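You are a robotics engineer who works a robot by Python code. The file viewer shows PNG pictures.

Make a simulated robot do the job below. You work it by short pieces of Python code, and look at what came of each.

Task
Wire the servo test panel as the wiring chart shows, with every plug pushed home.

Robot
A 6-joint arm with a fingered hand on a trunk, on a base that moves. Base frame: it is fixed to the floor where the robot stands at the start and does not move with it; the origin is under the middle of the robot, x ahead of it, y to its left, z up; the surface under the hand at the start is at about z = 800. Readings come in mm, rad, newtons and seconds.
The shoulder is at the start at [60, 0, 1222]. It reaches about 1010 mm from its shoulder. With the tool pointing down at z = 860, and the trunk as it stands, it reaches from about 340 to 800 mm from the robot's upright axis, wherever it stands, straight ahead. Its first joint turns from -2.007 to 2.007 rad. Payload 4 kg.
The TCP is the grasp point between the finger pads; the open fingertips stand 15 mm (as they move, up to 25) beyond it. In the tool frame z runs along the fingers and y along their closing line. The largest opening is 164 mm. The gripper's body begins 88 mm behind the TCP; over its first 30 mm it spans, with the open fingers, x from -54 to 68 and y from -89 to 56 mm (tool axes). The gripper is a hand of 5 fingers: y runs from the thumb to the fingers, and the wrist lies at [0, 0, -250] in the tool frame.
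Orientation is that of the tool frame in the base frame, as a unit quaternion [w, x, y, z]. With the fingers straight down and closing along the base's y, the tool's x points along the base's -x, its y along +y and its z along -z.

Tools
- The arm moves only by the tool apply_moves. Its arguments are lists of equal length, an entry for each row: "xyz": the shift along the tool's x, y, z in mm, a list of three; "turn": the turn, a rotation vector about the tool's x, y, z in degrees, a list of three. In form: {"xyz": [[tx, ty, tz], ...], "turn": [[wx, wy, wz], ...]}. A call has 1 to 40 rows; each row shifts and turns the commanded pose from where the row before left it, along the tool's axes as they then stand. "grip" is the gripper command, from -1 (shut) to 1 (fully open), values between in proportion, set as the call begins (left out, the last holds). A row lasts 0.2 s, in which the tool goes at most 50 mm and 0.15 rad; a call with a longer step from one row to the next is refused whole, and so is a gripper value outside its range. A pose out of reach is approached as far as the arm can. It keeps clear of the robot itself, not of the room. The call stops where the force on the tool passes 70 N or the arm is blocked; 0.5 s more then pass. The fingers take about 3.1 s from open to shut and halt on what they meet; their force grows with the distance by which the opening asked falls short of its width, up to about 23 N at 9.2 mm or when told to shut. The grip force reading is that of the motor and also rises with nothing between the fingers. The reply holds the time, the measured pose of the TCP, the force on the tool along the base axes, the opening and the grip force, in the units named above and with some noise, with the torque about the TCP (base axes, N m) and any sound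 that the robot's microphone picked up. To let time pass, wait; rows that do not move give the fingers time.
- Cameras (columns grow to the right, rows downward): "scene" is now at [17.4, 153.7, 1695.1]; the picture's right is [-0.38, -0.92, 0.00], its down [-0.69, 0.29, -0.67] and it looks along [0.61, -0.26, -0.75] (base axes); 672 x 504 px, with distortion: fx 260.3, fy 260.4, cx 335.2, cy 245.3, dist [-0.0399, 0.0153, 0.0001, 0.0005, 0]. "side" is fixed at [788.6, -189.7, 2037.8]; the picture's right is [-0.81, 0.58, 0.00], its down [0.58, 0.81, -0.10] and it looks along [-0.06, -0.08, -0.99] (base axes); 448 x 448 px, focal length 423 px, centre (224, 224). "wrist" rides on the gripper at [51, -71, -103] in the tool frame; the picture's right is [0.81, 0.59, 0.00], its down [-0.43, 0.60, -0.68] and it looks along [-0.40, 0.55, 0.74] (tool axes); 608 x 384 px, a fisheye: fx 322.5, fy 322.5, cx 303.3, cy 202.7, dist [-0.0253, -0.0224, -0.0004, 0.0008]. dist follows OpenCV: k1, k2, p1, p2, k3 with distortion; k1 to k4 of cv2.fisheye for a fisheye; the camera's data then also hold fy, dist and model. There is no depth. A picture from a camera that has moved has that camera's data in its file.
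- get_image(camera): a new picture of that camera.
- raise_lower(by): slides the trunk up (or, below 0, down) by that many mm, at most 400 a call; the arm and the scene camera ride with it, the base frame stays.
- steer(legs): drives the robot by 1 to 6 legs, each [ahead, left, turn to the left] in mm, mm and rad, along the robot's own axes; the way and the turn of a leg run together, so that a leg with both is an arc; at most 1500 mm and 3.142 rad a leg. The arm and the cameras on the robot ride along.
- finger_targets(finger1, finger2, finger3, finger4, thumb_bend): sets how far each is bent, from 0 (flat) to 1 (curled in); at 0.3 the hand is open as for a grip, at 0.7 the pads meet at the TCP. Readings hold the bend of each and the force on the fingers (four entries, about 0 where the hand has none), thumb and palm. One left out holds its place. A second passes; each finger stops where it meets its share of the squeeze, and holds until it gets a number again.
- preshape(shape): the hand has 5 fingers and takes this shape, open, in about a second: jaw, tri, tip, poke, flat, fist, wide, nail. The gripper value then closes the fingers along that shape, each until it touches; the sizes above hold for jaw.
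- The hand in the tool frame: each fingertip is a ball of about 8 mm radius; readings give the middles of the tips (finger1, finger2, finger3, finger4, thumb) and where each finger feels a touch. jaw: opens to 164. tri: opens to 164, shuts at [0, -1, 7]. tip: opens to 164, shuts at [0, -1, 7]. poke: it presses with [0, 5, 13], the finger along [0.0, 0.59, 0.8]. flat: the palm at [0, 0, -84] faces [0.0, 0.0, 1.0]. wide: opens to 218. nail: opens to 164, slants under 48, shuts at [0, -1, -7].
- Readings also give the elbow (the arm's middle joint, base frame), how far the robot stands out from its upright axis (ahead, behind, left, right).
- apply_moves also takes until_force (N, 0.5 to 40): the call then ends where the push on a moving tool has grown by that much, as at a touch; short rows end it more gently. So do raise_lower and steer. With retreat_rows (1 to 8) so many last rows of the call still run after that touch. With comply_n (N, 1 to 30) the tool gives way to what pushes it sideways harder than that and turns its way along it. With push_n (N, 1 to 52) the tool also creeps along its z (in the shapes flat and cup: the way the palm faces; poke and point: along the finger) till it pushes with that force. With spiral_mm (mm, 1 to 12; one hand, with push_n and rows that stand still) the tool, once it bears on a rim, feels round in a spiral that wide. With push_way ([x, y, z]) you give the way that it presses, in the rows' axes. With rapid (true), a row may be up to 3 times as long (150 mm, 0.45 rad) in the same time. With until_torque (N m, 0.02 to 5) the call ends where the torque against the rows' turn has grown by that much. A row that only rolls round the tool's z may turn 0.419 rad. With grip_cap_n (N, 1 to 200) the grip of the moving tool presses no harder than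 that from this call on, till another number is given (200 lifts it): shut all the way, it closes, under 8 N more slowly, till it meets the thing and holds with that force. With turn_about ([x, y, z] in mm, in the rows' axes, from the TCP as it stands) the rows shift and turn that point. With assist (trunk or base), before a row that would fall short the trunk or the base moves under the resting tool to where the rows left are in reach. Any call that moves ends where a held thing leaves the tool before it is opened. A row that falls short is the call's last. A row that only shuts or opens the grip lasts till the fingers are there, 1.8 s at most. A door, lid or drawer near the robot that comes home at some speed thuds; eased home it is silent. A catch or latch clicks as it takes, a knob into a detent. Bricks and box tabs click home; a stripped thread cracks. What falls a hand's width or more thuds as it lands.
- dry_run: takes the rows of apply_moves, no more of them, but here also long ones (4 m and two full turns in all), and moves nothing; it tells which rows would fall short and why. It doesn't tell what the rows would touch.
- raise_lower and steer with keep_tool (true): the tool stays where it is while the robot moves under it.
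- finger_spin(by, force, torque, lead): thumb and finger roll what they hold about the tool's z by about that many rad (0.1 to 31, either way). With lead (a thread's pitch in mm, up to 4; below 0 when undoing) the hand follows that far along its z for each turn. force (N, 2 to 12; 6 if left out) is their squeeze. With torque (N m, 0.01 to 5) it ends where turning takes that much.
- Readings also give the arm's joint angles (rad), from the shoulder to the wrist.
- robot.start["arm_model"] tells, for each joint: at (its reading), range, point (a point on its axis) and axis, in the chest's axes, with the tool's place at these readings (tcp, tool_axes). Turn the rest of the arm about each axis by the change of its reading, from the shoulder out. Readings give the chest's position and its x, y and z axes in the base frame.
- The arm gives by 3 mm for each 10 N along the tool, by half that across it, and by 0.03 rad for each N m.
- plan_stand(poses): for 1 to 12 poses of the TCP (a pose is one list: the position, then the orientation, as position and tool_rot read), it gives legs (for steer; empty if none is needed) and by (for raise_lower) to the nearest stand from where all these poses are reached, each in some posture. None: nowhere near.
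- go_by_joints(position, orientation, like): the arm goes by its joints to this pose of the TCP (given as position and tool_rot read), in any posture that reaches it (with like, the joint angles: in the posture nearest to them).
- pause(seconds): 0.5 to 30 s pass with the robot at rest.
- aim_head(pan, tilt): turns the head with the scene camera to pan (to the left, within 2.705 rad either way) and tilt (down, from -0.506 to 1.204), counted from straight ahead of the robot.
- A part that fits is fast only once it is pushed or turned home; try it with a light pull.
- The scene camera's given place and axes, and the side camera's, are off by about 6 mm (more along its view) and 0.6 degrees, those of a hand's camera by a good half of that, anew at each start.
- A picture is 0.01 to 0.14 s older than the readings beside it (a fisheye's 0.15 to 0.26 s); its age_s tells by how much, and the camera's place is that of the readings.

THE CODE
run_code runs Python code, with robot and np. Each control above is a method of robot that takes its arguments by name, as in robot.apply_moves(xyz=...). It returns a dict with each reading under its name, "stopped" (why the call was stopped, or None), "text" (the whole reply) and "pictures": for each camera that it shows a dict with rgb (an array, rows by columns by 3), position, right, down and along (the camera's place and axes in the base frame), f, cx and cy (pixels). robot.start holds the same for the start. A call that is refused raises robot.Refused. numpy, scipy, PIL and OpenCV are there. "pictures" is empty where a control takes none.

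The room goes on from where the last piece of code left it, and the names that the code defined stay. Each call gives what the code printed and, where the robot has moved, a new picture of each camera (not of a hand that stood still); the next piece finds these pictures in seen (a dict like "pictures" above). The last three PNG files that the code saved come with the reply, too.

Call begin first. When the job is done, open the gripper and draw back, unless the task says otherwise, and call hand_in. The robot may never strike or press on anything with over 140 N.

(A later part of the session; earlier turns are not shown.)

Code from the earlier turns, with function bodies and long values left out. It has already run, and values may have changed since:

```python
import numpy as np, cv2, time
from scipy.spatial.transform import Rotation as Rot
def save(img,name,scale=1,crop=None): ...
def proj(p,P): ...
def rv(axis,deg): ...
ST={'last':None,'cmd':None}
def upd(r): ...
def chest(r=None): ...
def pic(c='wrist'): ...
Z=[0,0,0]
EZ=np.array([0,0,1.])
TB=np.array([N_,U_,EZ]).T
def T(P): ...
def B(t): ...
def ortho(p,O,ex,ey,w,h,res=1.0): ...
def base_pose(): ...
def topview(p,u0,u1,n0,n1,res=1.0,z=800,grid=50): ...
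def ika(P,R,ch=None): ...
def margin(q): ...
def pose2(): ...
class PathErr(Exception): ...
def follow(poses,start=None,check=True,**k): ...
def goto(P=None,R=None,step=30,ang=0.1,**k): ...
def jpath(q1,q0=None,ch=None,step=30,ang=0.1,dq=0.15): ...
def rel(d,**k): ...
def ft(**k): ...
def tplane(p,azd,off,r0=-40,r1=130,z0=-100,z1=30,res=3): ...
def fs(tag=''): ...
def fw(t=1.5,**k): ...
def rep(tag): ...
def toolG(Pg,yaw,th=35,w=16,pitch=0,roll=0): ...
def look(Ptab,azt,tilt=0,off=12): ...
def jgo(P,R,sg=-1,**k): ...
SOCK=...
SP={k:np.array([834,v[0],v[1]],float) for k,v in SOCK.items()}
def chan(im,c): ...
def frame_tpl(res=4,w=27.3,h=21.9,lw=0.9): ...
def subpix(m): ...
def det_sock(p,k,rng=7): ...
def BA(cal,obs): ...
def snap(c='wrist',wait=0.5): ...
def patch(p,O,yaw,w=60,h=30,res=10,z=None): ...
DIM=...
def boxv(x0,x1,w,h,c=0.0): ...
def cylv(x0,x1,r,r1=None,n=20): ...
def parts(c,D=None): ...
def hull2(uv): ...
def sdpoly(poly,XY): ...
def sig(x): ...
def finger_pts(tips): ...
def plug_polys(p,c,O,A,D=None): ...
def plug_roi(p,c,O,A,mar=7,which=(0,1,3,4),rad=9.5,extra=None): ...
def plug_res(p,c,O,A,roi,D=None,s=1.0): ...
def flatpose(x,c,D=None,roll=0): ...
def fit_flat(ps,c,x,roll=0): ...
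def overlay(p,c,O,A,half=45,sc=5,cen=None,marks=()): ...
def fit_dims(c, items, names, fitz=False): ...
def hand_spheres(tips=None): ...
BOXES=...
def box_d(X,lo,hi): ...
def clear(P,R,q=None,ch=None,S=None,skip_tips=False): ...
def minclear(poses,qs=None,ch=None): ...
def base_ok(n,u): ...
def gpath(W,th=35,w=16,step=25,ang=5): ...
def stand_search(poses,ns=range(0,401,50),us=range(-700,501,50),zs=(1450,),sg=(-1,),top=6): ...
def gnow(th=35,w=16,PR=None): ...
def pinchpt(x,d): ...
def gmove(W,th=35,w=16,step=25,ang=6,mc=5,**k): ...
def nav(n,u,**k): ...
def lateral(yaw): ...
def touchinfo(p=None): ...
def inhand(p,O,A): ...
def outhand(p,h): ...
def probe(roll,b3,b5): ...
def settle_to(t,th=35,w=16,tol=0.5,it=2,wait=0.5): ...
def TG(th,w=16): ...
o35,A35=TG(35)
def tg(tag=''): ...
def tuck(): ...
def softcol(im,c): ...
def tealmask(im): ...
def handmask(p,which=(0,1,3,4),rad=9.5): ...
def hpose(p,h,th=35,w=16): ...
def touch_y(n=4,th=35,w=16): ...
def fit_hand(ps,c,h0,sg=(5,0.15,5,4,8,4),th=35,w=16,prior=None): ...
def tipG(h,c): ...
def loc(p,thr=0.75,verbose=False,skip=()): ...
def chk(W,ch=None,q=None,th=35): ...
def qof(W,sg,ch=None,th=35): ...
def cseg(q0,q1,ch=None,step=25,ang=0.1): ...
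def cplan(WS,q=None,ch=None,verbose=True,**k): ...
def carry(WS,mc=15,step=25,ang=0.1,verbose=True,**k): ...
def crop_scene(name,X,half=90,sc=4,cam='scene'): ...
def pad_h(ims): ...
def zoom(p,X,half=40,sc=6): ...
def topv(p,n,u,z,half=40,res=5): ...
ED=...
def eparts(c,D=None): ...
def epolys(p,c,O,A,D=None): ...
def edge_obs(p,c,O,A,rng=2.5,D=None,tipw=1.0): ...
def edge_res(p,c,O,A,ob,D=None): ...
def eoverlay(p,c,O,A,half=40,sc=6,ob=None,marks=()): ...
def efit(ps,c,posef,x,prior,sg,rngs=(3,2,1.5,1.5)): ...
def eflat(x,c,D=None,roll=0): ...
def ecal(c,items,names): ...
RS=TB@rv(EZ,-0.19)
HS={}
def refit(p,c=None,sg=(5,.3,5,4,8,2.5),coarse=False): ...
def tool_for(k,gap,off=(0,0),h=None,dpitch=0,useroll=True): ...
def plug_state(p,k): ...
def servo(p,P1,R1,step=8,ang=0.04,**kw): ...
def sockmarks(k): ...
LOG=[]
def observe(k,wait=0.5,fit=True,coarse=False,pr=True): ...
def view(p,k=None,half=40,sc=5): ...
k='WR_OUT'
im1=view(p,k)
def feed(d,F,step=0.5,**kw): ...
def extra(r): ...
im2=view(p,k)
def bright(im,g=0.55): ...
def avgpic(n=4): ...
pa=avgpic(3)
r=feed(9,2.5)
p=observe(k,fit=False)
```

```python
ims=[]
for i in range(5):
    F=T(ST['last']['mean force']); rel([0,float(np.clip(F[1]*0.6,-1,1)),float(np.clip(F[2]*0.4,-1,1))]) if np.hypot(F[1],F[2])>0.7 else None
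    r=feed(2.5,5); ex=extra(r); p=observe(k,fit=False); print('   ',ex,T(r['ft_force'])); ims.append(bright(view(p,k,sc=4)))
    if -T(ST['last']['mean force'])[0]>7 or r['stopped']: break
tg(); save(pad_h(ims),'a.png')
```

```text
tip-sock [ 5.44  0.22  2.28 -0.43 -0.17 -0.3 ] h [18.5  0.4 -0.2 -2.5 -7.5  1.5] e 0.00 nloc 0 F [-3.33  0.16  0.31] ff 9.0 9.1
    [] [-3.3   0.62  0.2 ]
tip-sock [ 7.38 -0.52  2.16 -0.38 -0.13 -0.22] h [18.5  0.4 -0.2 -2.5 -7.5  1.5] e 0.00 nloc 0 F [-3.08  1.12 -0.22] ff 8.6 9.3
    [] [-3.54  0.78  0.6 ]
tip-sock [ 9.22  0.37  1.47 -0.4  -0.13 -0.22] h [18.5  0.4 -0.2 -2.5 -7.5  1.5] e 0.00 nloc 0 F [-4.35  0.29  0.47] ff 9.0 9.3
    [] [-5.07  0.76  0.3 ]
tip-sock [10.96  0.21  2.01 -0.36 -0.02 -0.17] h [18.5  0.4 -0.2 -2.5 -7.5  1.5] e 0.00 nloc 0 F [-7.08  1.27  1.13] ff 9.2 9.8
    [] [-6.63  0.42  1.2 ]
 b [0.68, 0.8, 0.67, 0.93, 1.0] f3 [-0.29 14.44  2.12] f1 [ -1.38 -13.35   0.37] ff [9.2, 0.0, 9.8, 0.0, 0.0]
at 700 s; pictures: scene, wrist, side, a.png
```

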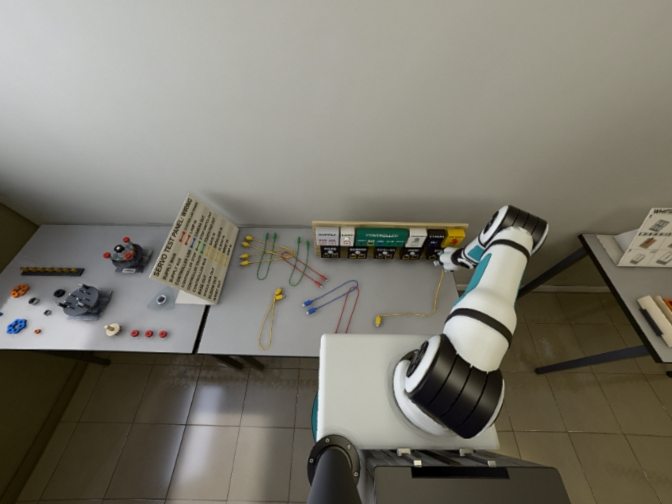

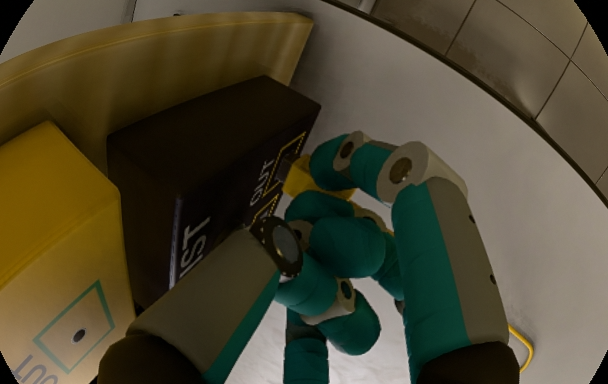

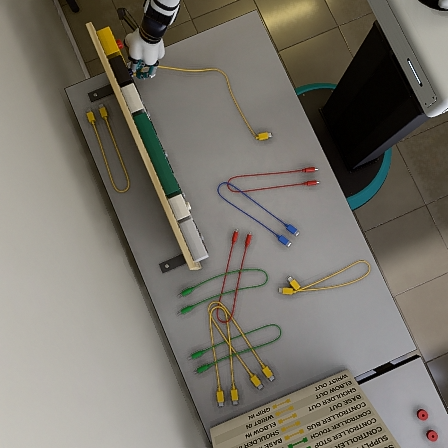

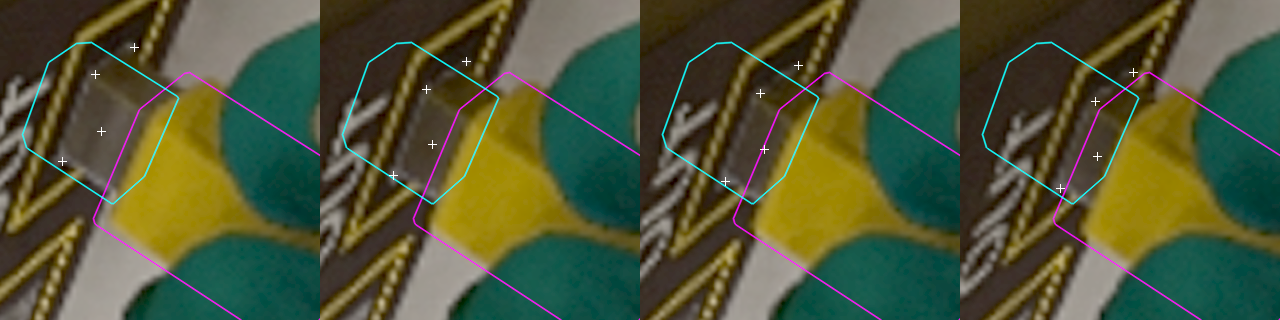

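```python
for kk,(u0,z0) in dict(BASE=(-125,898),ELB=(-250,898),SH=(-375,898),GRIP=(-500,898),WR=(-624.5,898),LAMPK=(-197,1008),PADK=(-490,1008),CAMK=(-570,1008),SWK=(-650,1008)).items():
    BOXES['k'+kk]=([821,u0-10,z0-10],[833,u0+10,z0+10])
def cl(): 
    c=clear(*pose2()); return {k:round(v,1) for k,v in c.items() if v<25}
print(cl(),ST['last']['finger forces'])
def lean(deg):
    P,R=pose2(); X=P+R@(o35+A35@[0,0,2.5]); Rr=rv(RS[:,1],-deg); n=int(np.ceil(abs(deg)/1.5))
    return follow([(X+rv(RS[:,1],-deg*i/n)@(P-X),rv(RS[:,1],-deg*i/n)@R) for i in range(1,n+1)],(P,R))
lean(6); p=observe(k,fit=False); print(cl()); ims=[bright(view(p,k,sc=4))]
for i in range(4):
    r=feed(2.0,6); ex=extra(r); p=observe(k,fit=False); print('   ',ex,T(r['ft_force']),cl(),ST['last']['finger forces']); ims.append(bright(view(p,k,sc=4)))
    if -T(ST['last']['mean force'])[0]>11 or r['stopped']: break
tg(); save(pad_h(ims),'a.png')
```

```text
{'mods': 8.1, 'kWR': 6.6, 'kSWK': 10.4} [9.2, 0.0, 9.8, 0.0, 0.0, 0.0]
tip-sock [11.41 -0.39  6.29 -0.4  -6.17 -0.26] h [18.5  0.4 -0.2 -2.5 -7.5  1.5] e 0.00 nloc 0 F [-6.24  1.42  0.16] ff 8.0 9.6
{'mods': 12.5, 'kWR': 10.6, 'kSWK': 20.2}
tip-sock [11.72  0.1   4.61 -0.35 -6.1  -0.22] h [18.5  0.4 -0.2 -2.5 -7.5  1.5] e 0.00 nloc 0 F [-8.88  1.2   1.02] ff 9.0 10.4
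    [] [-9.32  2.    1.6 ] {'mods': 12.5, 'kWR': 10.0, 'kSWK': 20.7} [9.0, 0.1, 10.4, 0.0, 0.0, 0.0]
tip-sock [13.28  0.66  4.53 -0.3  -5.98 -0.27] h [18.5  0.4 -0.2 -2.5 -7.5  1.5] e 0.00 nloc 0 F [-9.97  0.51  1.56] ff 9.7 10.3
    [] [-10.46   0.12   2.  ] {'mods': 12.1, 'kWR': 8.3, 'kSWK': 19.4} [9.7, 0.0, 10.3, 0.1, 0.0, 0.0]
tip-sock [13.59  0.35  4.7  -0.33 -5.97 -0.28] h [18.5  0.4 -0.2 -2.5 -7.5  1.5] e 0.00 nloc 0 F [-10.79   0.93   1.67] ff 9.6 10.5
    [] [-10.97   0.62   2.8 ] {'mods': 11.1, 'kWR': 7.0, 'kSWK': 19.0} [9.6, 0.1, 10.5, 0.1, 0.0, 0.0]
tip-sock [17.19 -0.19  4.46 -0.35 -6.07 -0.22] h [18.5  0.4 -0.2 -2.5 -7.5  1.5] e 0.00 nloc 0 F [-9.28  1.47  0.92] ff 8.5 10.2
    ['heard: snap'] [-8.6   1.95  1.1 ] {'mods': 7.7, 'kWR': 4.5, 'kSWK': 16.2} [8.5, 0.0, 10.2, 0.0, 0.0, 0.1]
 b [0.68, 0.8, 0.67, 0.93, 1.0] f3 [-1.35 13.97  0.89] f1 [ -3.52 -13.11  -0.14] ff [8.5, 0.0, 10.2, 0.0, 0.0]
at 708 s; pictures: scene, wrist, side, a.png
```

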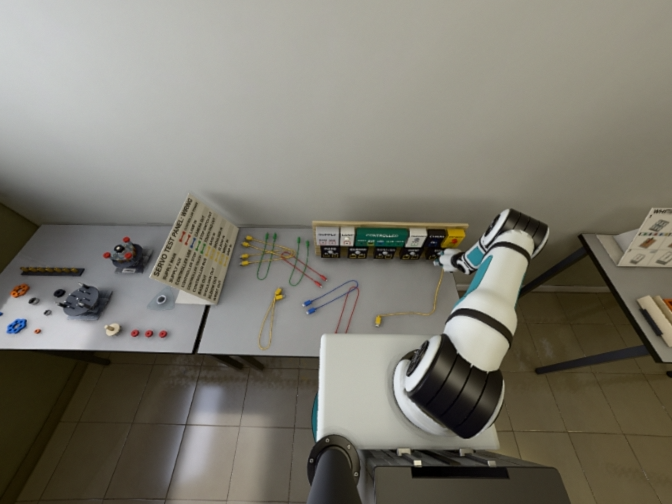

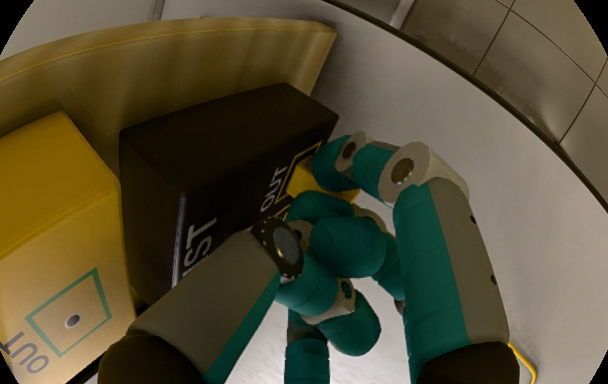

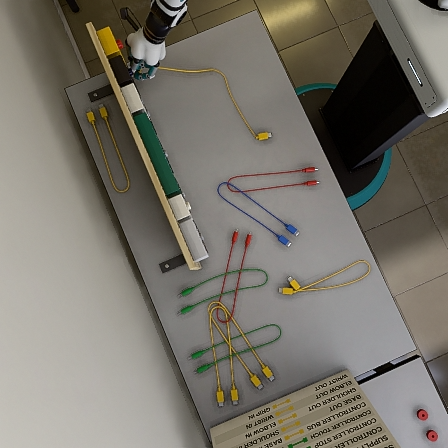

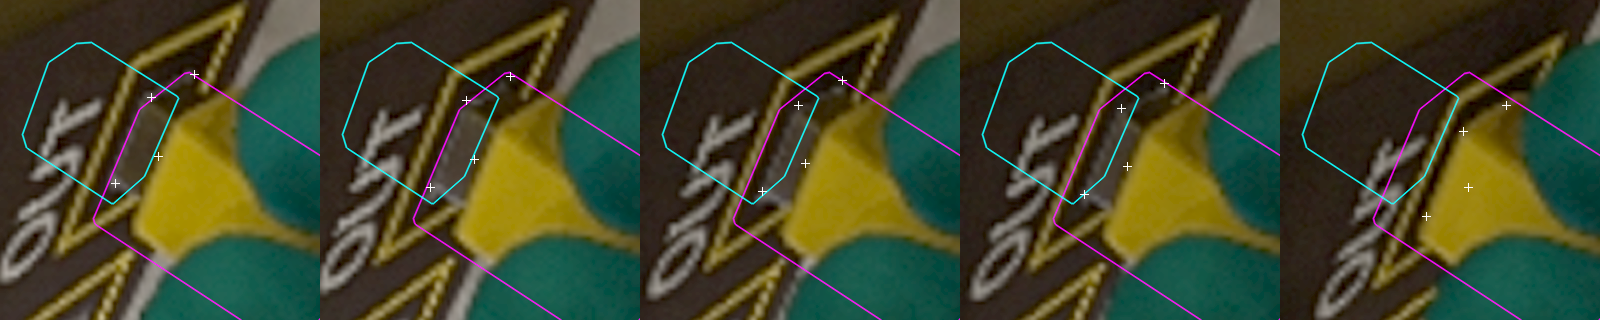

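```python
r=feed(1.5,3); print(extra(r),T(r['ft_force'])); 
for i in range(5):
    r=feed(-2,15); r=upd(robot.pause(seconds=0.5)); F=T(r['mean force']); print(F,extra(r),gnow()[:3])
    if F[0]>2.0: break
p=observe(k,fit=False); im1=bright(view(p,k,sc=5))
feed(1.2,10)
ft(finger1=0.635,finger3=0.635); tg()
rel([-12,0,20],step=4); rel([-60,0,10]); p=snap(); loc(p,verbose=True,skip=(k,))
def home_pose(k,c=None): return B(SP[k]+[0,0,0.2]),RS
def check_home(p,k):
    c=SOCK[k][2]
    pf=lambda p,x:(B(SP[k]+[x[0],x[1],0.2+x[2]]),RS@Rot.from_euler('ZYX',x[3:],degrees=True).as_matrix())
    x,e,ob=efit([p],c,pf,np.zeros(6),np.zeros(6),(5,.2,.2,1,1,1 if c in 'yb' else 0.01)); return x,e,bright(eoverlay(p,c,*pf(p,x),half=40,sc=5),0.7)
x,e,im2=check_home(p,k); print(x,e)
save(pad_h([im1,im2]),'a.png')
```

```text
[] [-10.5    2.25   2.5 ]
[-8.98  1.62  1.63] [] [ 818.08 -644.45  865.09]
[-6.29  1.19  0.56] [] [ 817.57 -645.61  864.9 ]
[-2.98  1.61 -1.92] [] [ 817.38 -645.66  864.12]
[-1.3   1.17 -0.92] [] [ 816.51 -645.31  862.93]
[ 1.83  1.4  -2.46] [] [ 814.53 -645.25  863.32]
tip-sock [14.21 -0.34  3.95 -0.29 -6.33 -0.29] h [18.5  0.4 -0.2 -2.5 -7.5  1.5] e 0.00 nloc 0 F [ 2.39  1.71 -3.01] ff 6.4 7.9
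 b [0.63, 0.8, 0.63, 0.93, 1.0] f3 [-0.63 21.94  0.04] f1 [ -2.49 -22.41  -0.04] ff [0.1, 0.1, 0.1, 0.0, 0.0]
loc [('PAD', 0.79), ('CAM', 0.88), ('SW', 0.87), ('WR_IN', 0.86)] [-0.26 -0.33 -0.53] [-0.67 -0.11 -0.67] res 0.39
[-0.3  -0.25  0.17 -0.16  1.71  0.04] 0.47703584228248835
at 722 s; pictures: scene, wrist, side, a.png
```

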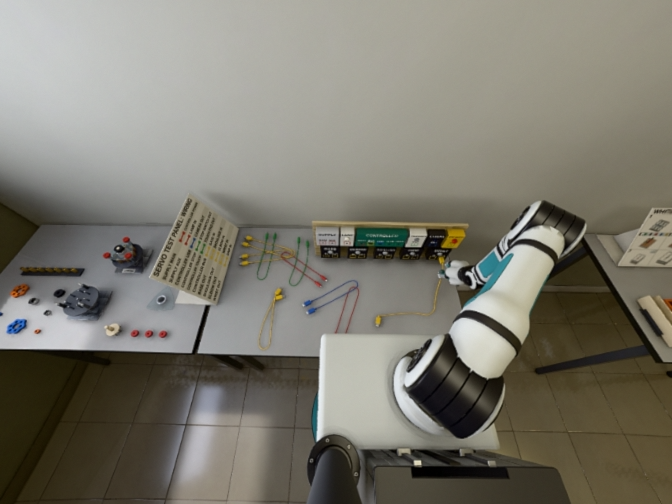

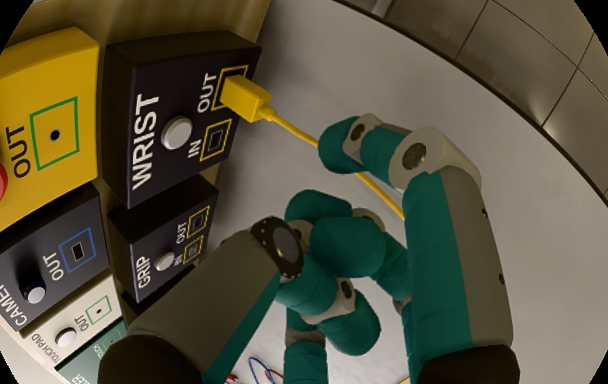

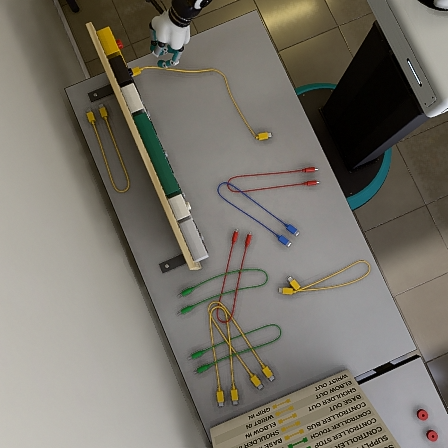

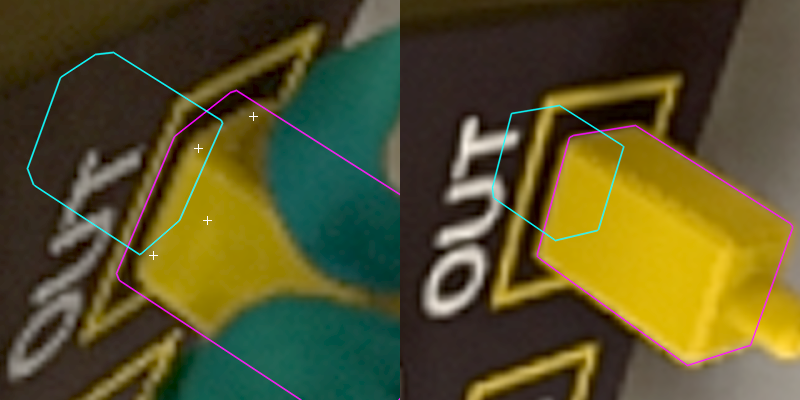

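```python
DONE=['WR_OUT']
def add_box(k): BOXES['p'+k]=(SP[k]+[-28,-8.5,-6],SP[k]+[0,8.5,6])
add_box('WR_OUT')
def check_home(p,k):
    c=SOCK[k][2]; t0=ED[c]['tl']; ED[c]['tl']=-6
    try:
        pf=lambda p,x:(B(SP[k]+[x[0],x[1],0.2+x[2]]),RS@Rot.from_euler('ZYX',x[3:],degrees=True).as_matrix())
        x,e,ob=efit([p],c,pf,np.zeros(6),np.zeros(6),(5,.2,.2,1,1,1 if c in 'yb' else 0.01)); im=bright(eoverlay(p,c,*pf(p,x),half=36,sc=5),0.7)
    finally: ED[c]['tl']=t0
    return x,e,im
def find_plug(p,c,x0,roll=0,rng=14,dy=30):
    """coarse template search on the table plane, then silhouette and edge fits"""
    D=DIM[c]; res=2; best=None; half=rng+32; sc_=softcol(p['rgb'],c); q=dict(p); q['rgb']=sc_
    w=D['W'] if roll==0 else D['H']
    for yw in np.arange(x0[2]-dy,x0[2]+dy+1,5):
        ex=TB@rv(EZ,yw)@[1,0,0]; ey=TB@rv(EZ,yw)@[0,1,0]; C=B([*pinchpt(x0,D['L']/2),807])
        im=ortho(q,C-ex*half-ey*half,ex,ey,2*half,2*half,res); Y,X=np.mgrid[-32:32:1/res,-32:32:1/res]
        body=(np.abs(X)<D['L']/2)&(np.abs(Y)<w/2+1); rl=(X<-D['L']/2)&(X>-D['L']/2-7)&(np.abs(Y)<3.5); ring=(X>-D['L']/2-2)&(X<D['L']/2+7)&(np.abs(Y)<w/2+6)&~body&~rl
        t=(body|rl).astype(np.float32)-0.8*ring.astype(np.float32); _,s,_,(a,b)=cv2.minMaxLoc(cv2.matchTemplate(im,t,cv2.TM_CCORR))
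        if best is None or s>best[0]: best=(s,np.r_[T(C+ex*(a/res-rng+D['L']/2)+ey*(b/res-rng))[:2],yw])
    x,e,n_=fit_flat([p],c,best[1],roll=roll); return x,e
def tall(name='a.png',u0=-720,u1=420,n0=390,n1=1050,res=1.15):
    p=pic('side'); save(topview(p,u0,u1,n0,n1,res,z=805),name); return p
ps_=tall(); print(find_plug(ps_,'y',[530,-325,175]))
```

```text
(array([ 536.5 , -328.58,  165.01]), 0.1057085502122308)
at 722 s; pictures: a.png
```

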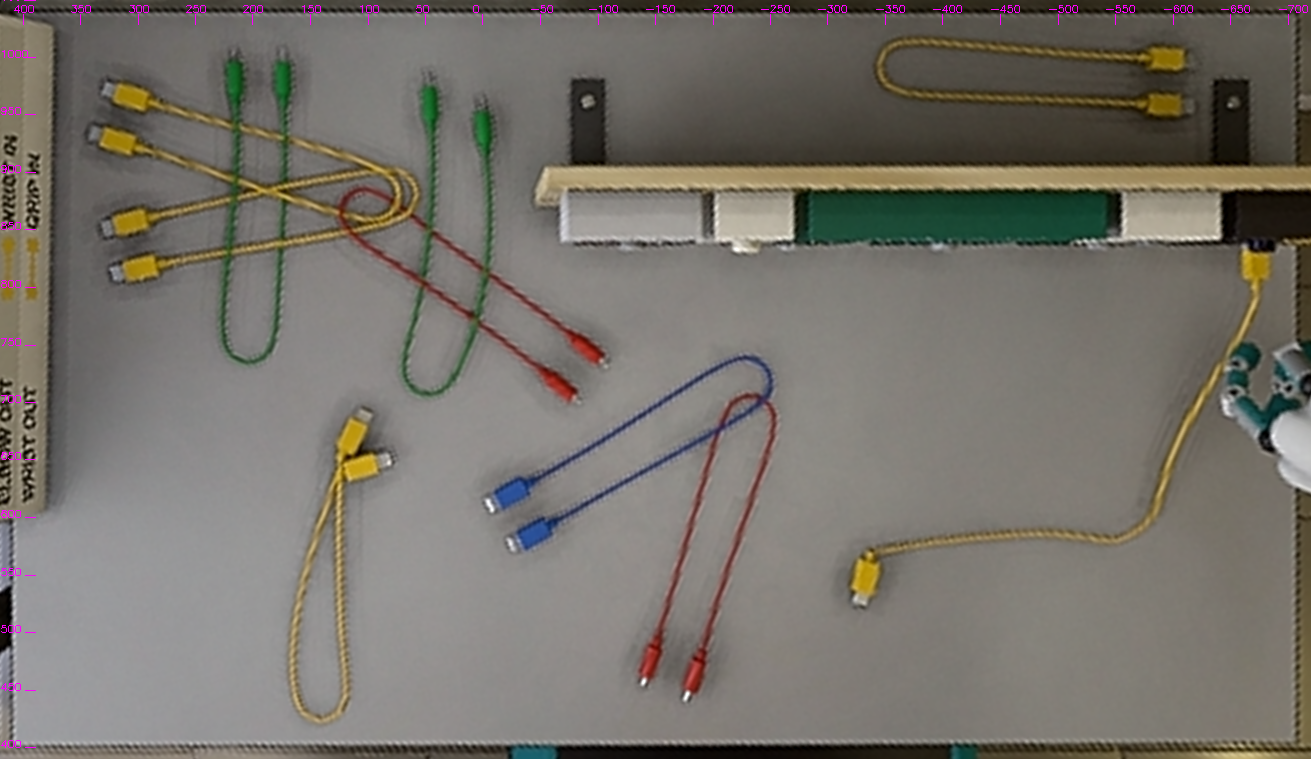

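```python
BOPEN=dict(y=0.635,b=0.635,r=0.645,g=0.645); BNEAR=dict(y=0.655,b=0.655,r=0.665,g=0.665); DPINCH=dict(y=17.5,b=18,r=16,g=16)
def pick_path(x,c):
    g=pinchpt(x,DPINCH[c]); v=g+38*lateral(x[2]); return [(*v,920,x[2]),(*v,843,x[2]),(*g,843,x[2]),(*g,811,x[2]),(*g,920,x[2])]
def pick_plan(x,c,top=4,**kw):
    ps=gpath(pick_path(x,c),step=60); b0=base_pose()[0]
    here=stand_search(ps,ns=[b0[0]],us=[b0[1]],zs=(chest()[0][2],),sg=(-1,1))
    for r in here: print('here',*r)
    for r in stand_search(ps,sg=(-1,1),top=top,**kw): print(*r)
    print({k:v for k,v in minclear(ps).items() if v<40})
def pick_view(x,c,sg,via=(),rng=14,dy=30,roll=0):
    W=pick_path(x,c); 
    if abs(ST['last']['bend'][0]-BOPEN[c])>0.012: ft(finger1=BOPEN[c],finger3=BOPEN[c])
    carry(list(via)+[(W[0],sg)],step=30,ang=0.12); gmove([W[1]]); p=snap(); x,e=find_plug(p,c,x,roll=roll,rng=rng,dy=dy); print('plug',x,'res %.2f'%e)
    PK.update(x=x,c=c,p=p,roll=roll); PICS.append(p); return overlay(p,c,*flatpose(x,c,roll=roll),half=55,sc=4)
PK={}; PICS=[]
def pick_down(zmin=810.3):
    x,c=PK['x'],PK['c']; g=pinchpt(x,DPINCH[c])
    gmove([(*g,843,x[2]),(*g,826,x[2])]); settle_to([*g,826],tol=0.7)
    for i in range(4):
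        z=gnow()[2]; r=rel([0,0,zmin-1.5-z],step=1,until_force=1.6); r=upd(robot.pause(seconds=0.5)); t=r.get('touch') or [None]*5
        if any(a is not None for a in t) or gnow()[2]<812.2: break
    p=snap(wait=0); gn=gnow(PR=p['tool']); P,R=p['tool']; tw=[(i+1,T(P+R@np.array(a))[2].round(1)) for i,a in enumerate(t) if a is not None]
    print('down at',gn[:3],'want',g,'touch',tw,'F',r['mean force'])
    if gn[2]>813.5: raise PathErr('stopped high')
    for i in range(3):
        rel([0,0,0.8]); r=upd(robot.pause(seconds=0.5))
        if not any(a is not None for a in (r.get('touch') or [])): break
    p=snap(wait=0); PK['pd']=p; return overlay(p,c,*flatpose(x,c,roll=PK['roll']),half=55,sc=4)
def pick_close(lift=20):
    x,c=PK['x'],PK['c']
    ft(finger1=BNEAR[c],finger3=BNEAR[c]); ft(finger1=0.8,finger3=0.8); upd(robot.pause(seconds=0.6))
    r=rel([0,0,lift],step=5); ty=touch_y(5); tg(r['stopped'] or '')
    if ty is None: raise PathErr('no grip')
    print('touch',ty[0],ty[1]); HS.clear(); HS.update(c=c,y=float(ty.mean(0)[1]),h=np.array([DPINCH[c]+0.5,ty.mean(0)[1],-2,0,0,0]))
    p=snap(); h=refit(p,coarse=True,sg=(5,.3,5,3,8,2)); print('h',h,'e %.2f'%p['e']); PICS.append(p); return view(p,half=44,sc=5)
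x=np.array([533,-331,165.]); pick_plan(x,'y')
```

```text
here 0.4 193.08247135314292 -335.04715974943394 1450.7 0.67 0.71 [0.17, 1.34, 0.0, 1.7, 0.08, 0.71, 0.64] [0.09, 1.24, 0.0, 1.77, 0.15, 0.74, 0.66]
0.4 200 -350 1450 0.69 0.68 [0.14, 1.34, 0.0, 1.73, 0.11, 0.69, 0.64] [0.05, 1.23, 0.0, 1.8, 0.18, 0.72, 0.66]
0.39 250 -300 1450 0.64 0.59 [0.29, 1.32, 0.0, 1.83, -0.03, 0.6, 0.63] [0.19, 1.21, 0.0, 1.92, 0.07, 0.62, 0.63]
0.39 200 -300 1450 0.68 0.71 [0.26, 1.34, 0.0, 1.7, 0.01, 0.71, 0.63] [0.17, 1.24, 0.0, 1.78, 0.08, 0.74, 0.65]
0.39 150 -300 1450 0.56 0.83 [0.23, 1.38, 0.0, 1.54, 0.03, 0.84, 0.64] [0.15, 1.28, 0.0, 1.62, 0.08, 0.85, 0.66]
{'table': 1.1}
at 722 s; pictures: none, as the robot has not moved
```

```python
gmove([(700,-600,950,0)])
a=pick_view(x,'y',1); b=pick_down(); c_=pick_close()
save(pad_h([a,b,c_]),'a.png')
_=cplan([((580,-380,920,165),1),((680,-480,930,0),-1),((740,-480,875,0),-1)])
```

```text
carry rows 33 margin 0.55 {'table': 110.1, 'mods': 110.4, 'board': 137.9, 'wall': 301.9, 'kBASE': 274.6, 'kELB': 222.1, 'kSH': 184.2, 'kGRIP': 137.8, 'kWR': 128.5, 'kLAMPK': 205.1, 'kPADK': 128.8, 'kCAMK': 117.3, 'kSWK': 124.5, 'pWR_OUT': 133.8, 'chart': 686.1} yaw -4..-195 pitch 0.0 33.0 roll -12.0 12.0 qend [0.18 1.24 0.   1.79 0.08 0.73 0.64]
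plug [ 533.67 -330.66  167.06] res 0.11
down at [ 552.41 -334.49  811.19] want [ 550.72 -334.58] touch [(1, np.float64(799.6)), (3, np.float64(799.8))] F [-0.05, 0.08, 4.52]
 b [0.67, 0.8, 0.69, 0.93, 1.0] f3 [ 0.37 12.61  3.19] f1 [  2.7  -14.63   1.77] ff [8.1, 0.1, 8.2, 0.0, 0.0]
touch [ 1.53 -9.93  3.17] [0.51 7.92 3.28]
h [19.62  0.83 -1.39  4.19  2.15  2.78] e 0.54
carry rows 49 margin 0.39 {'table': 43.3, 'mods': 65.8, 'board': 98.7, 'wall': 262.0, 'kBASE': 222.7, 'kELB': 161.4, 'kSH': 107.5, 'kGRIP': 71.0, 'kWR': 125.1, 'kLAMPK': 146.7, 'kPADK': 90.7, 'kCAMK': 93.0, 'kSWK': 111.5, 'pWR_OUT': 142.4, 'chart': 637.0} yaw 167..360 pitch -0.0 34.0 roll -13.0 13.0 qend [ 0.4   1.34  0.    1.84 -0.38 -0.65 -2.54]
at 751 s; pictures: scene, wrist, side, a.png
```

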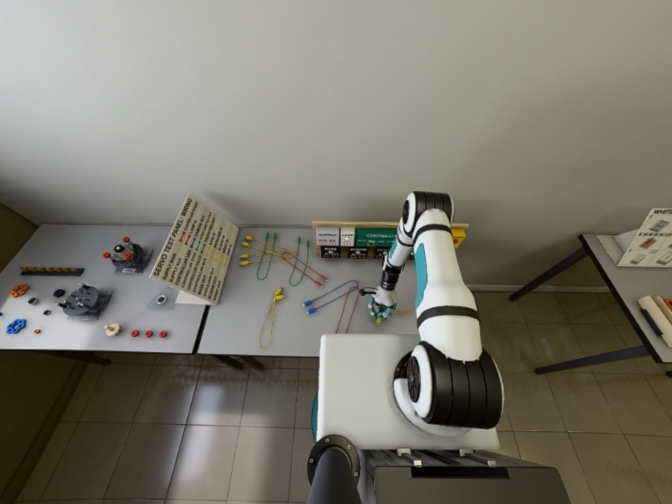

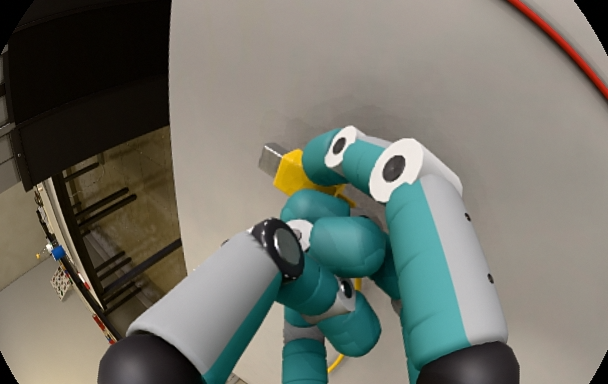

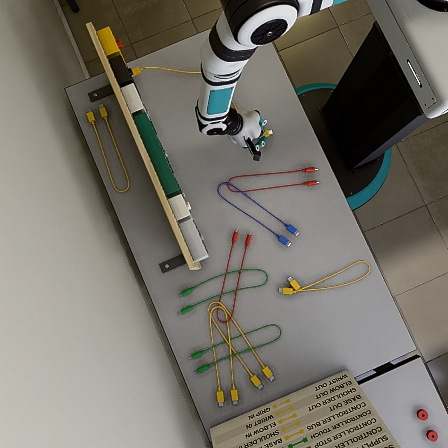

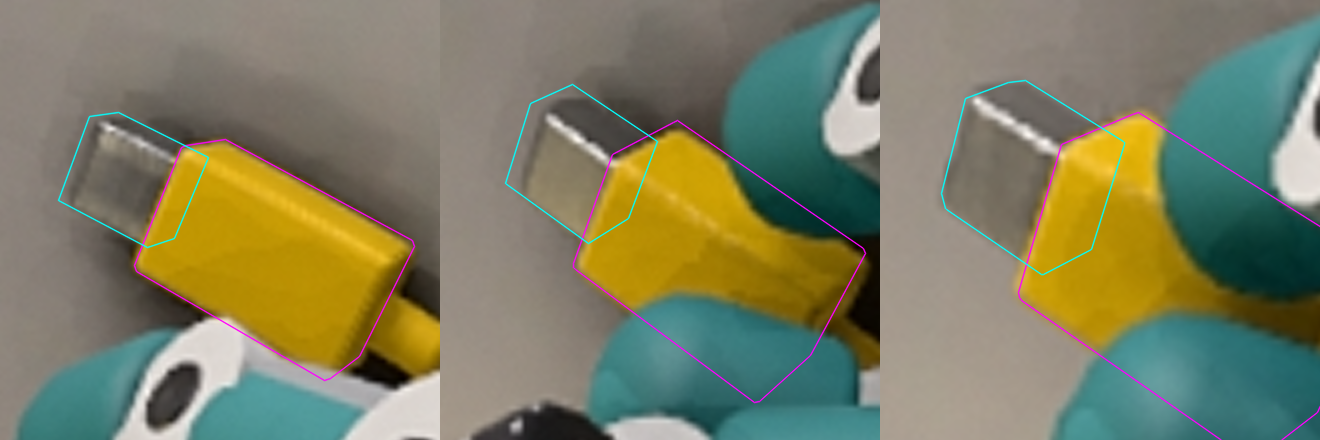

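```python
def cplan(WS,q=None,ch=None,verbose=True,**k):
    q=np.array(ST['last']['joint angles'] if q is None else q,float); QS=[];PS=[]
    for W,sg in WS:
        q1=qof(W,sg,ch); qs,ps=cseg(q,q1,ch,**k); QS+=qs; PS+=ps; q=q1
    m=min(margin(a) for a in QS); c=minclear(PS,QS,ch); G=np.array([gnow(PR=a) for a in PS]); yw=np.degrees(np.unwrap(np.radians(G[:,3])))
    if verbose: print('carry %d rows margin %.2f'%(len(PS),m),{a:b for a,b in c.items() if b<40},'yaw %.0f..%.0f'%(yw[0],yw[-1]),'pitch %.0f..%.0f'%(G[:,4].min(),G[:,4].max()),'q',q[[0,1,3,4,5,6]])
    return QS,PS,m,c
def x2h(x):  # x: (dist from pinch to body front, y at pinch, z at pinch, yaw, pitch, roll)
    A=Rot.from_euler('ZYX',x[3:],degrees=True).as_matrix(); return np.r_[np.array([1.5,x[1],x[2]])+A[:,0]*x[0],x[3:]]
def h2x(h):
    A=Rot.from_euler('ZYX',h[3:],degrees=True).as_matrix(); d=(h[0]-1.5)/A[0,0]; return np.r_[d,(h[:3]-A[:,0]*d)[1:],h[3:]]
def refit(p,sg=None,coarse=False,ps=None,track_=False):
    c=HS['c']; h=HS['h']
    if coarse: h,_,_=fit_hand([p],c,h,sg=(5,.1,5,2,10,0.5),prior=[h[0],HS['y'],h[2],0,h[4],0])
    x=h2x(h); pr=np.array([x[0],HS['y'],x[2],0,x[4],0]); s=[3,0.03,3,1.0,6,0.6]
    if track_: pr=x.copy(); s=[0.3,0.03,0.15,0.15,1.5,0.1]
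    if c in 'rg': s[5]=0.01; x[5]=0
    x,e,ob=efit(ps or [p],c,lambda p,x:hpose(p,x2h(x)),x,pr,s); h=x2h(x); HS['h']=h; p['ob']=ob[0]; p['h']=h; p['e']=e; return h
def observe(k,wait=0.5,fit=True,coarse=False,pr=True,track_=True):
    p=snap(wait=wait); loc(p,skip=list(DONE)+([k] if np.linalg.norm(gnow(PR=p['tool'])[:3]-SP[k])<45 else []))
    if fit: refit(p,coarse=coarse,track_=track_)
    p['h']=HS['h']; p['s']=plug_state(p,k); LOG.append(p); r=ST['last']
    if pr: print('tip',p['s'][:3],'ang',p['s'][3:].round(1),'x',h2x(HS['h']).round(1),'e %.2f'%p.get('e',0),'nl',p['nloc'],'F',T(r['mean force']).round(1),'ff',r['finger forces'][0],r['finger forces'][2])
    return p
p=PICS[-1]; print(h2x(refit(p)))
k='GRIP_IN'
carry([((580,-380,920,165),1),((680,-480,930,0),-1),((735,-480,872,0),-1)],step=20)
p=observe(k,coarse=True,track_=False); im1=view(p)
p=observe(k,track_=False)
servo(p,*tool_for(k,22)); p=observe(k); im2=bright(view(p,k),.7)
save(pad_h([view(PICS[-1]),im1,im2]),'a.png')
```

```text
[17.83 -1.    0.03  4.26  2.44  0.98]
carry 50 rows margin 0.39 {} yaw 167..360 pitch -0..34 q [ 0.41  1.35  1.85 -0.38 -0.66 -2.55]
tip [-65.37  -0.25   9.31] ang [3.7 1.1 0.1] x [17.8 -1.  -0.6  3.6  0.9  0. ] e 0.47 nl 6 F [0.2 0.4 0.4] ff 8.2 8.2
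tip [-65.28  -0.22   9.33] ang [3.8 1.2 0.1] x [17.9 -1.  -0.7  3.7  1.   0.1] e 0.46 nl 6 F [ 0.5  0.3 -0.2] ff 8.1 8.1
tip [-22.87   0.62   1.32] ang [0.2 1.3 0.1] x [17.8 -1.  -0.2  3.7  2.3  0.1] e 0.40 nl 4 F [ 0.1  0.1 -0.3] ff 8.2 8.2
at 766 s; pictures: scene, wrist, side, a.png
```

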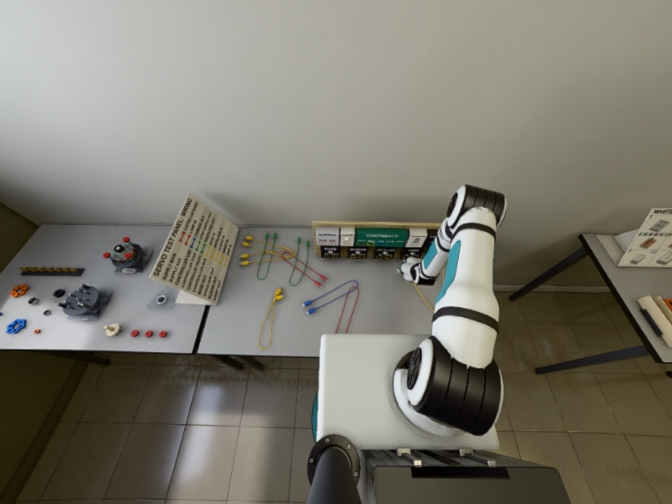

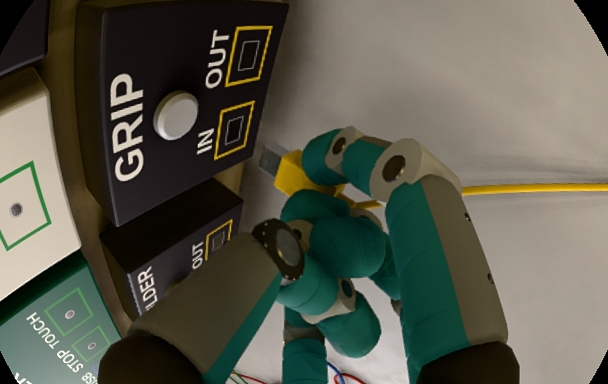

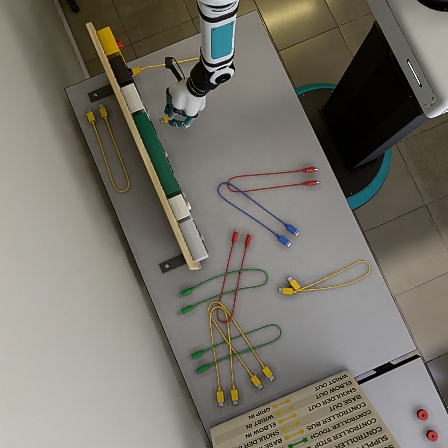

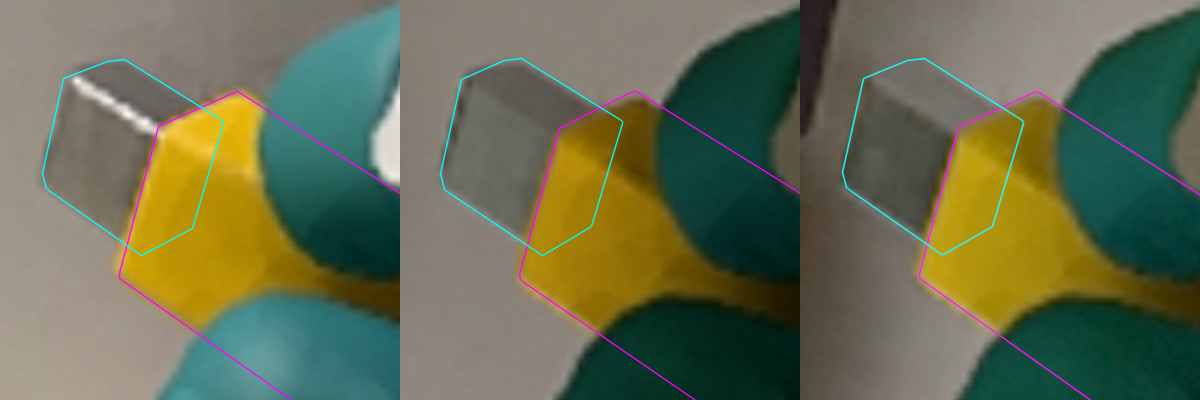

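```python
def state(k,wait=0.5):
    p=observe(k,wait=wait,fit=False,pr=False); r=ST['last']; return p,p['s'][:3],T(r['mean force'])
def enter(k,off=(0.6,0.8),pattern=None,Fp=3.0):
    pattern=pattern or [(0,0),(1.3,0),(0,1.3),(-1.3,0),(0,-1.3),(1.3,1.3),(-1.3,1.3),(-1.3,-1.3),(1.3,-1.3)]
    p=LOG[-1]; servo(p,*tool_for(k,8,off),step=5); p=observe(k,fit=False,pr=False); servo(p,*tool_for(k,3,off),step=3); cur=np.zeros(2)
    for d in pattern:
        d=np.array(d,float)
        if np.abs(d-cur).max()>0: rel([0,*(d-cur)]); cur=d
        p,s,F=state(k); r=feed(5.5-s[0],Fp); p,s,F=state(k); dep=s[0]+0.6*F[0]
        print('  probe',d,'tip',s,'F',F.round(1),'depth %.1f'%dep,'stopped' if r['stopped'] else '')
        if dep>1.6: return True
        if F[0]>-1.0:
            r=feed(5.5-s[0],Fp); p,s,F=state(k); dep=s[0]+0.6*F[0]; print('     again tip',s,'F',F.round(1),'depth %.1f'%dep)
            if dep>1.6: return True
        rel([-(s[0]+3.0-0.3*F[0]),0,0],step=2)
    return False
def push_home(k,Fmax=16,thmin=37,maxdepth=21):
    leaned=False; snapd=False; ims=[]
    for i in range(14):
        p,s,F=state(k); c={a:b for a,b in cl().items() if a!='table' and not a.startswith('p')}; mc=min(c.values()) if c else 25
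        print('  push tip',s,'F',F.round(1),'ff',ST['last']['finger forces'],'clear %.1f'%mc)
        if snapd or -F[0]>Fmax or s[0]>maxdepth or mc<1.5: break
        if not leaned and s[0]+0.4*F[0]>4.5:
            th=35-gnow()[4]; leaned=True
            if th<thmin-1: lean(thmin-th)
        if np.hypot(F[1],F[2]-0.15*-F[0])>0.9: rel([0,float(np.clip(F[1]*0.5,-1,1)),float(np.clip((F[2]+0.15*F[0])*0.3,-0.7,0.7))])
        r=feed(2.5 if -F[0]<8 else 2.0,6); ex=[e for e in extra(r) if 'heard' in e]
        if ex: print('  ',ex); snapd=any('snap' in e or 'click' in e for e in ex)
    return snapd
def release(k,pull=True):
    if pull:
        for i in range(8):
            F=T(ST['last']['mean force']); feed(-2 if F[0]<-2 else -1.2,15); upd(robot.pause(seconds=0.5)); F=T(ST['last']['mean force'])
            if F[0]>1.5: break
        print('  pull',F.round(1)); feed(1.2,10)
    b=BOPEN[SOCK[k][2]]; ft(finger1=b,finger3=b)
    rel([-8,0,22],step=4); rel([-60,0,8]); p=snap(); loc(p,skip=DONE+[k]); x,e,im=check_home(p,k); print('home check',k,x,'e %.2f'%e,'nl',p['nloc']); return im
ok=enter(k); ims=[bright(view(LOG[-1],k),.7)]
if ok:
    sn=push_home(k); ims.append(bright(view(LOG[-1],k),.7))
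    if sn: ims.append(release(k)); DONE.append(k); add_box(k)
save(pad_h(ims),'a.png')
```

```text
probe [0. 0.] tip [ 2.62 -0.02  1.26] F [-1.6 -0.5  0.2] depth 1.7 stopped
  push tip [ 2.61 -0.03  1.24] F [-1.2 -0.2  0. ] ff [8.6, 0.0, 8.4, 0.0, 0.1, 0.0] clear 18.2
  push tip [3.25 0.3  0.56] F [-4.   0.3  1. ] ff [9.1, 0.1, 8.9, 0.1, 0.1, 0.0] clear 18.4
  push tip [5.16 0.24 1.2 ] F [-5.8 -0.2  1.3] ff [9.6, 0.0, 9.1, 0.1, 0.0, 0.0] clear 17.1
  push tip [7.44 0.44 0.84] F [-6.3 -0.2  2. ] ff [10.0, 0.0, 9.2, 0.0, 0.0, 0.0] clear 15.0
  push tip [9.98 0.82 1.43] F [-8.1 -1.1  2.3] ff [10.5, 0.0, 9.2, 0.0, 0.0, 0.0] clear 13.3
  push tip [10.6   0.48  1.39] F [-9.7 -0.   2.6] ff [10.4, 0.1, 10.0, 0.0, 0.1, 0.0] clear 12.7
  push tip [12.16  0.31  3.07] F [-11.4  -1.    2.8] ff [11.1, 0.0, 9.5, 0.1, 0.1, 0.0] clear 9.9
   ['heard: snap']
  push tip [15.8   0.37  3.1 ] F [-8.6 -0.7  2. ] ff [10.2, 0.1, 8.5, 0.0, 0.0, 0.0] clear 7.7
  pull [ 2.  -0.7 -1.2]
home check GRIP_IN [-0.51 -0.01  0.85 -1.54 -0.23  0.92] e 0.42 nl 7
at 800 s; pictures: scene, wrist, side, a.png
```

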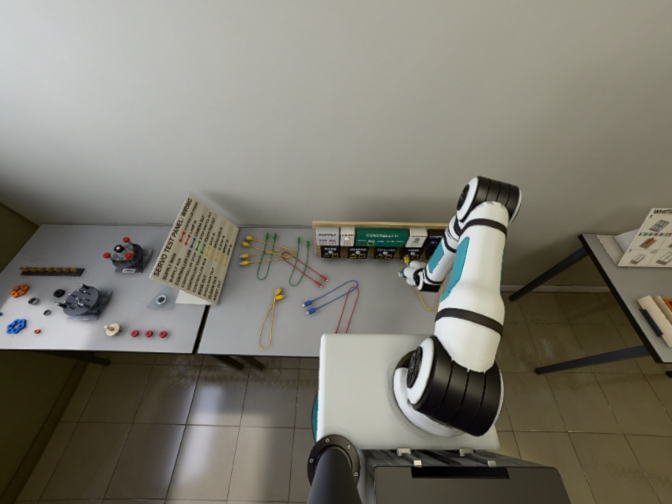

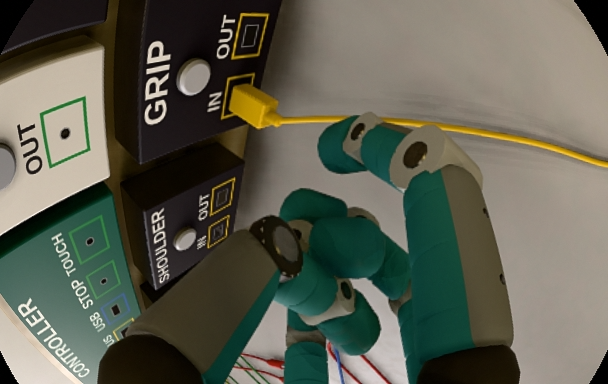

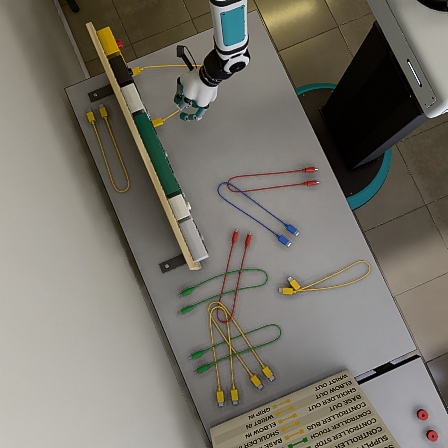

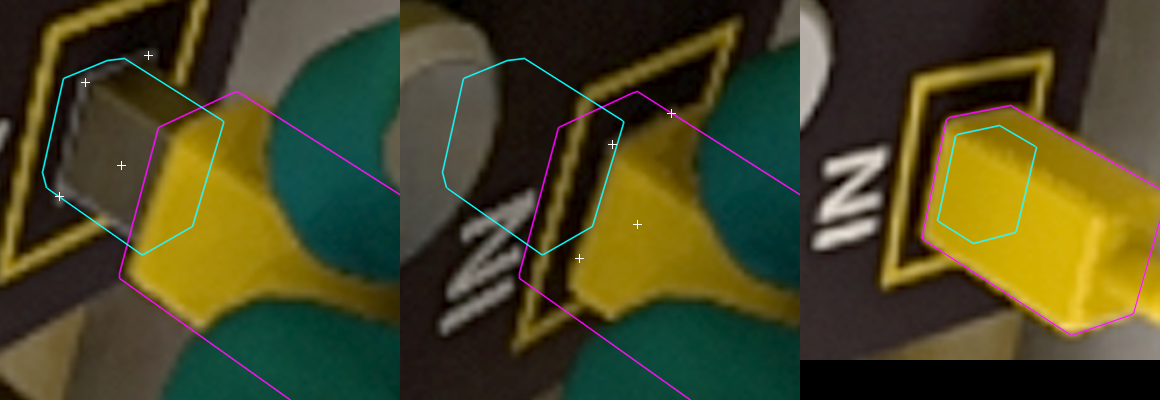

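```python
gmove([(700,-450,980,0)])
ps_=pic('side'); xa=find_plug(ps_,'y',[683,107,-25],rng=6,dy=15); xb_=find_plug(ps_,'y',[647,90,-80],rng=6,dy=15); print(xa,xb_)
pick_plan(xa[0],'y'); pick_plan(xb_[0],'y')
```

```text
(array([682.56, 108.12, -25.98]), 0.3646796419582082) (array([648.57,  93.13, -76.28]), 0.3367469110521715)
here 0.4 193.23705860022108 -333.3779974496438 1450.0 0.56 0.75 [-1.06, 1.62, 0.0, 0.88, -0.89, 0.83, -0.32] [-1.06, 1.42, 0.0, 1.21, -0.99, 0.75, -0.17]
0.39 250 -300 1450 0.66 0.69 [-1.12, 1.49, 0.0, 1.19, -1.0, 0.75, -0.08] [-1.12, 1.33, 0.0, 1.45, -1.1, 0.7, 0.05]
0.39 200 -300 1450 0.65 0.7 [-1.05, 1.54, 0.0, 1.07, -0.98, 0.76, -0.2] [-1.04, 1.36, 0.0, 1.36, -1.09, 0.7, -0.06]
0.39 150 -300 1450 0.62 0.71 [-0.98, 1.6, 0.0, 0.92, -0.94, 0.78, -0.34] [-0.97, 1.41, 0.0, 1.24, -1.06, 0.71, -0.18]
0.38 300 -300 1450 0.66 0.7 [-1.21, 1.46, 0.0, 1.28, -1.0, 0.75, 0.02] [-1.21, 1.3, 0.0, 1.53, -1.08, 0.7, 0.14]
{'table': 2.2}
0.37 300 -200 1450 0.5 0.86 [-1.01, 1.45, 0.0, 1.31, -0.55, 0.91, 0.28] [-1.06, 1.31, 0.0, 1.51, -0.54, 0.87, 0.34]
0.37 250 -200 1450 0.44 0.91 [-0.93, 1.49, 0.0, 1.19, -0.57, 0.96, 0.2] [-0.98, 1.34, 0.0, 1.41, -0.57, 0.91, 0.27]
0.36 400 -250 1450 0.46 0.9 [-1.22, 1.45, 0.0, 1.31, -0.41, 0.95, 0.37] [-1.28, 1.32, 0.0, 1.49, -0.38, 0.91, 0.41]
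0.36 350 -200 1450 0.55 0.82 [-1.09, 1.41, 0.0, 1.41, -0.52, 0.87, 0.36] [-1.15, 1.28, 0.0, 1.6, -0.5, 0.83, 0.41]
{'table': 2.2}
at 801 s; pictures: scene, wrist, side
```

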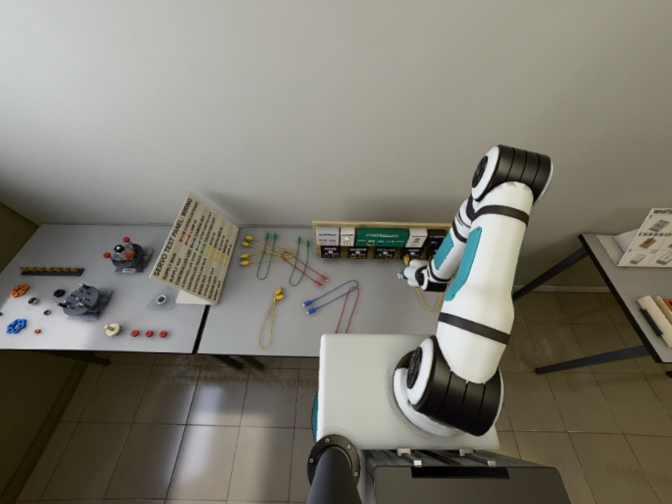

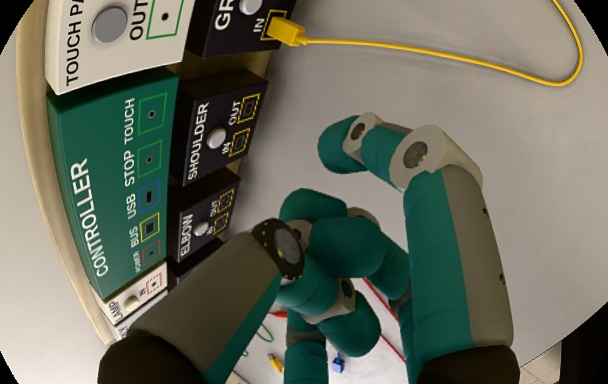

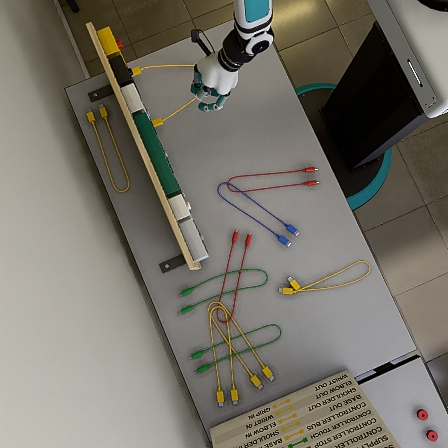

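```python
nav(250,-200)
x=np.array([680,105,-26.])
a=pick_view(x,'y',1,via=[((640,-100,1000,-10),-1)],rng=8,dy=15)
save(pad_h([a,topv(PK['p'],660,105,811,55,5)]),'a.png')
```

```text
base (array([ 248.67, -196.57]), np.float64(0.00529366488462521)) None
carry 32 rows margin 0.10 {} yaw -3..-26 pitch -0..33 q [-1.02  1.26  1.66 -1.35  0.63  0.25]
plug [683.62 102.7  -30.23] res 0.12
at 814 s; pictures: scene, wrist, side, a.png
```

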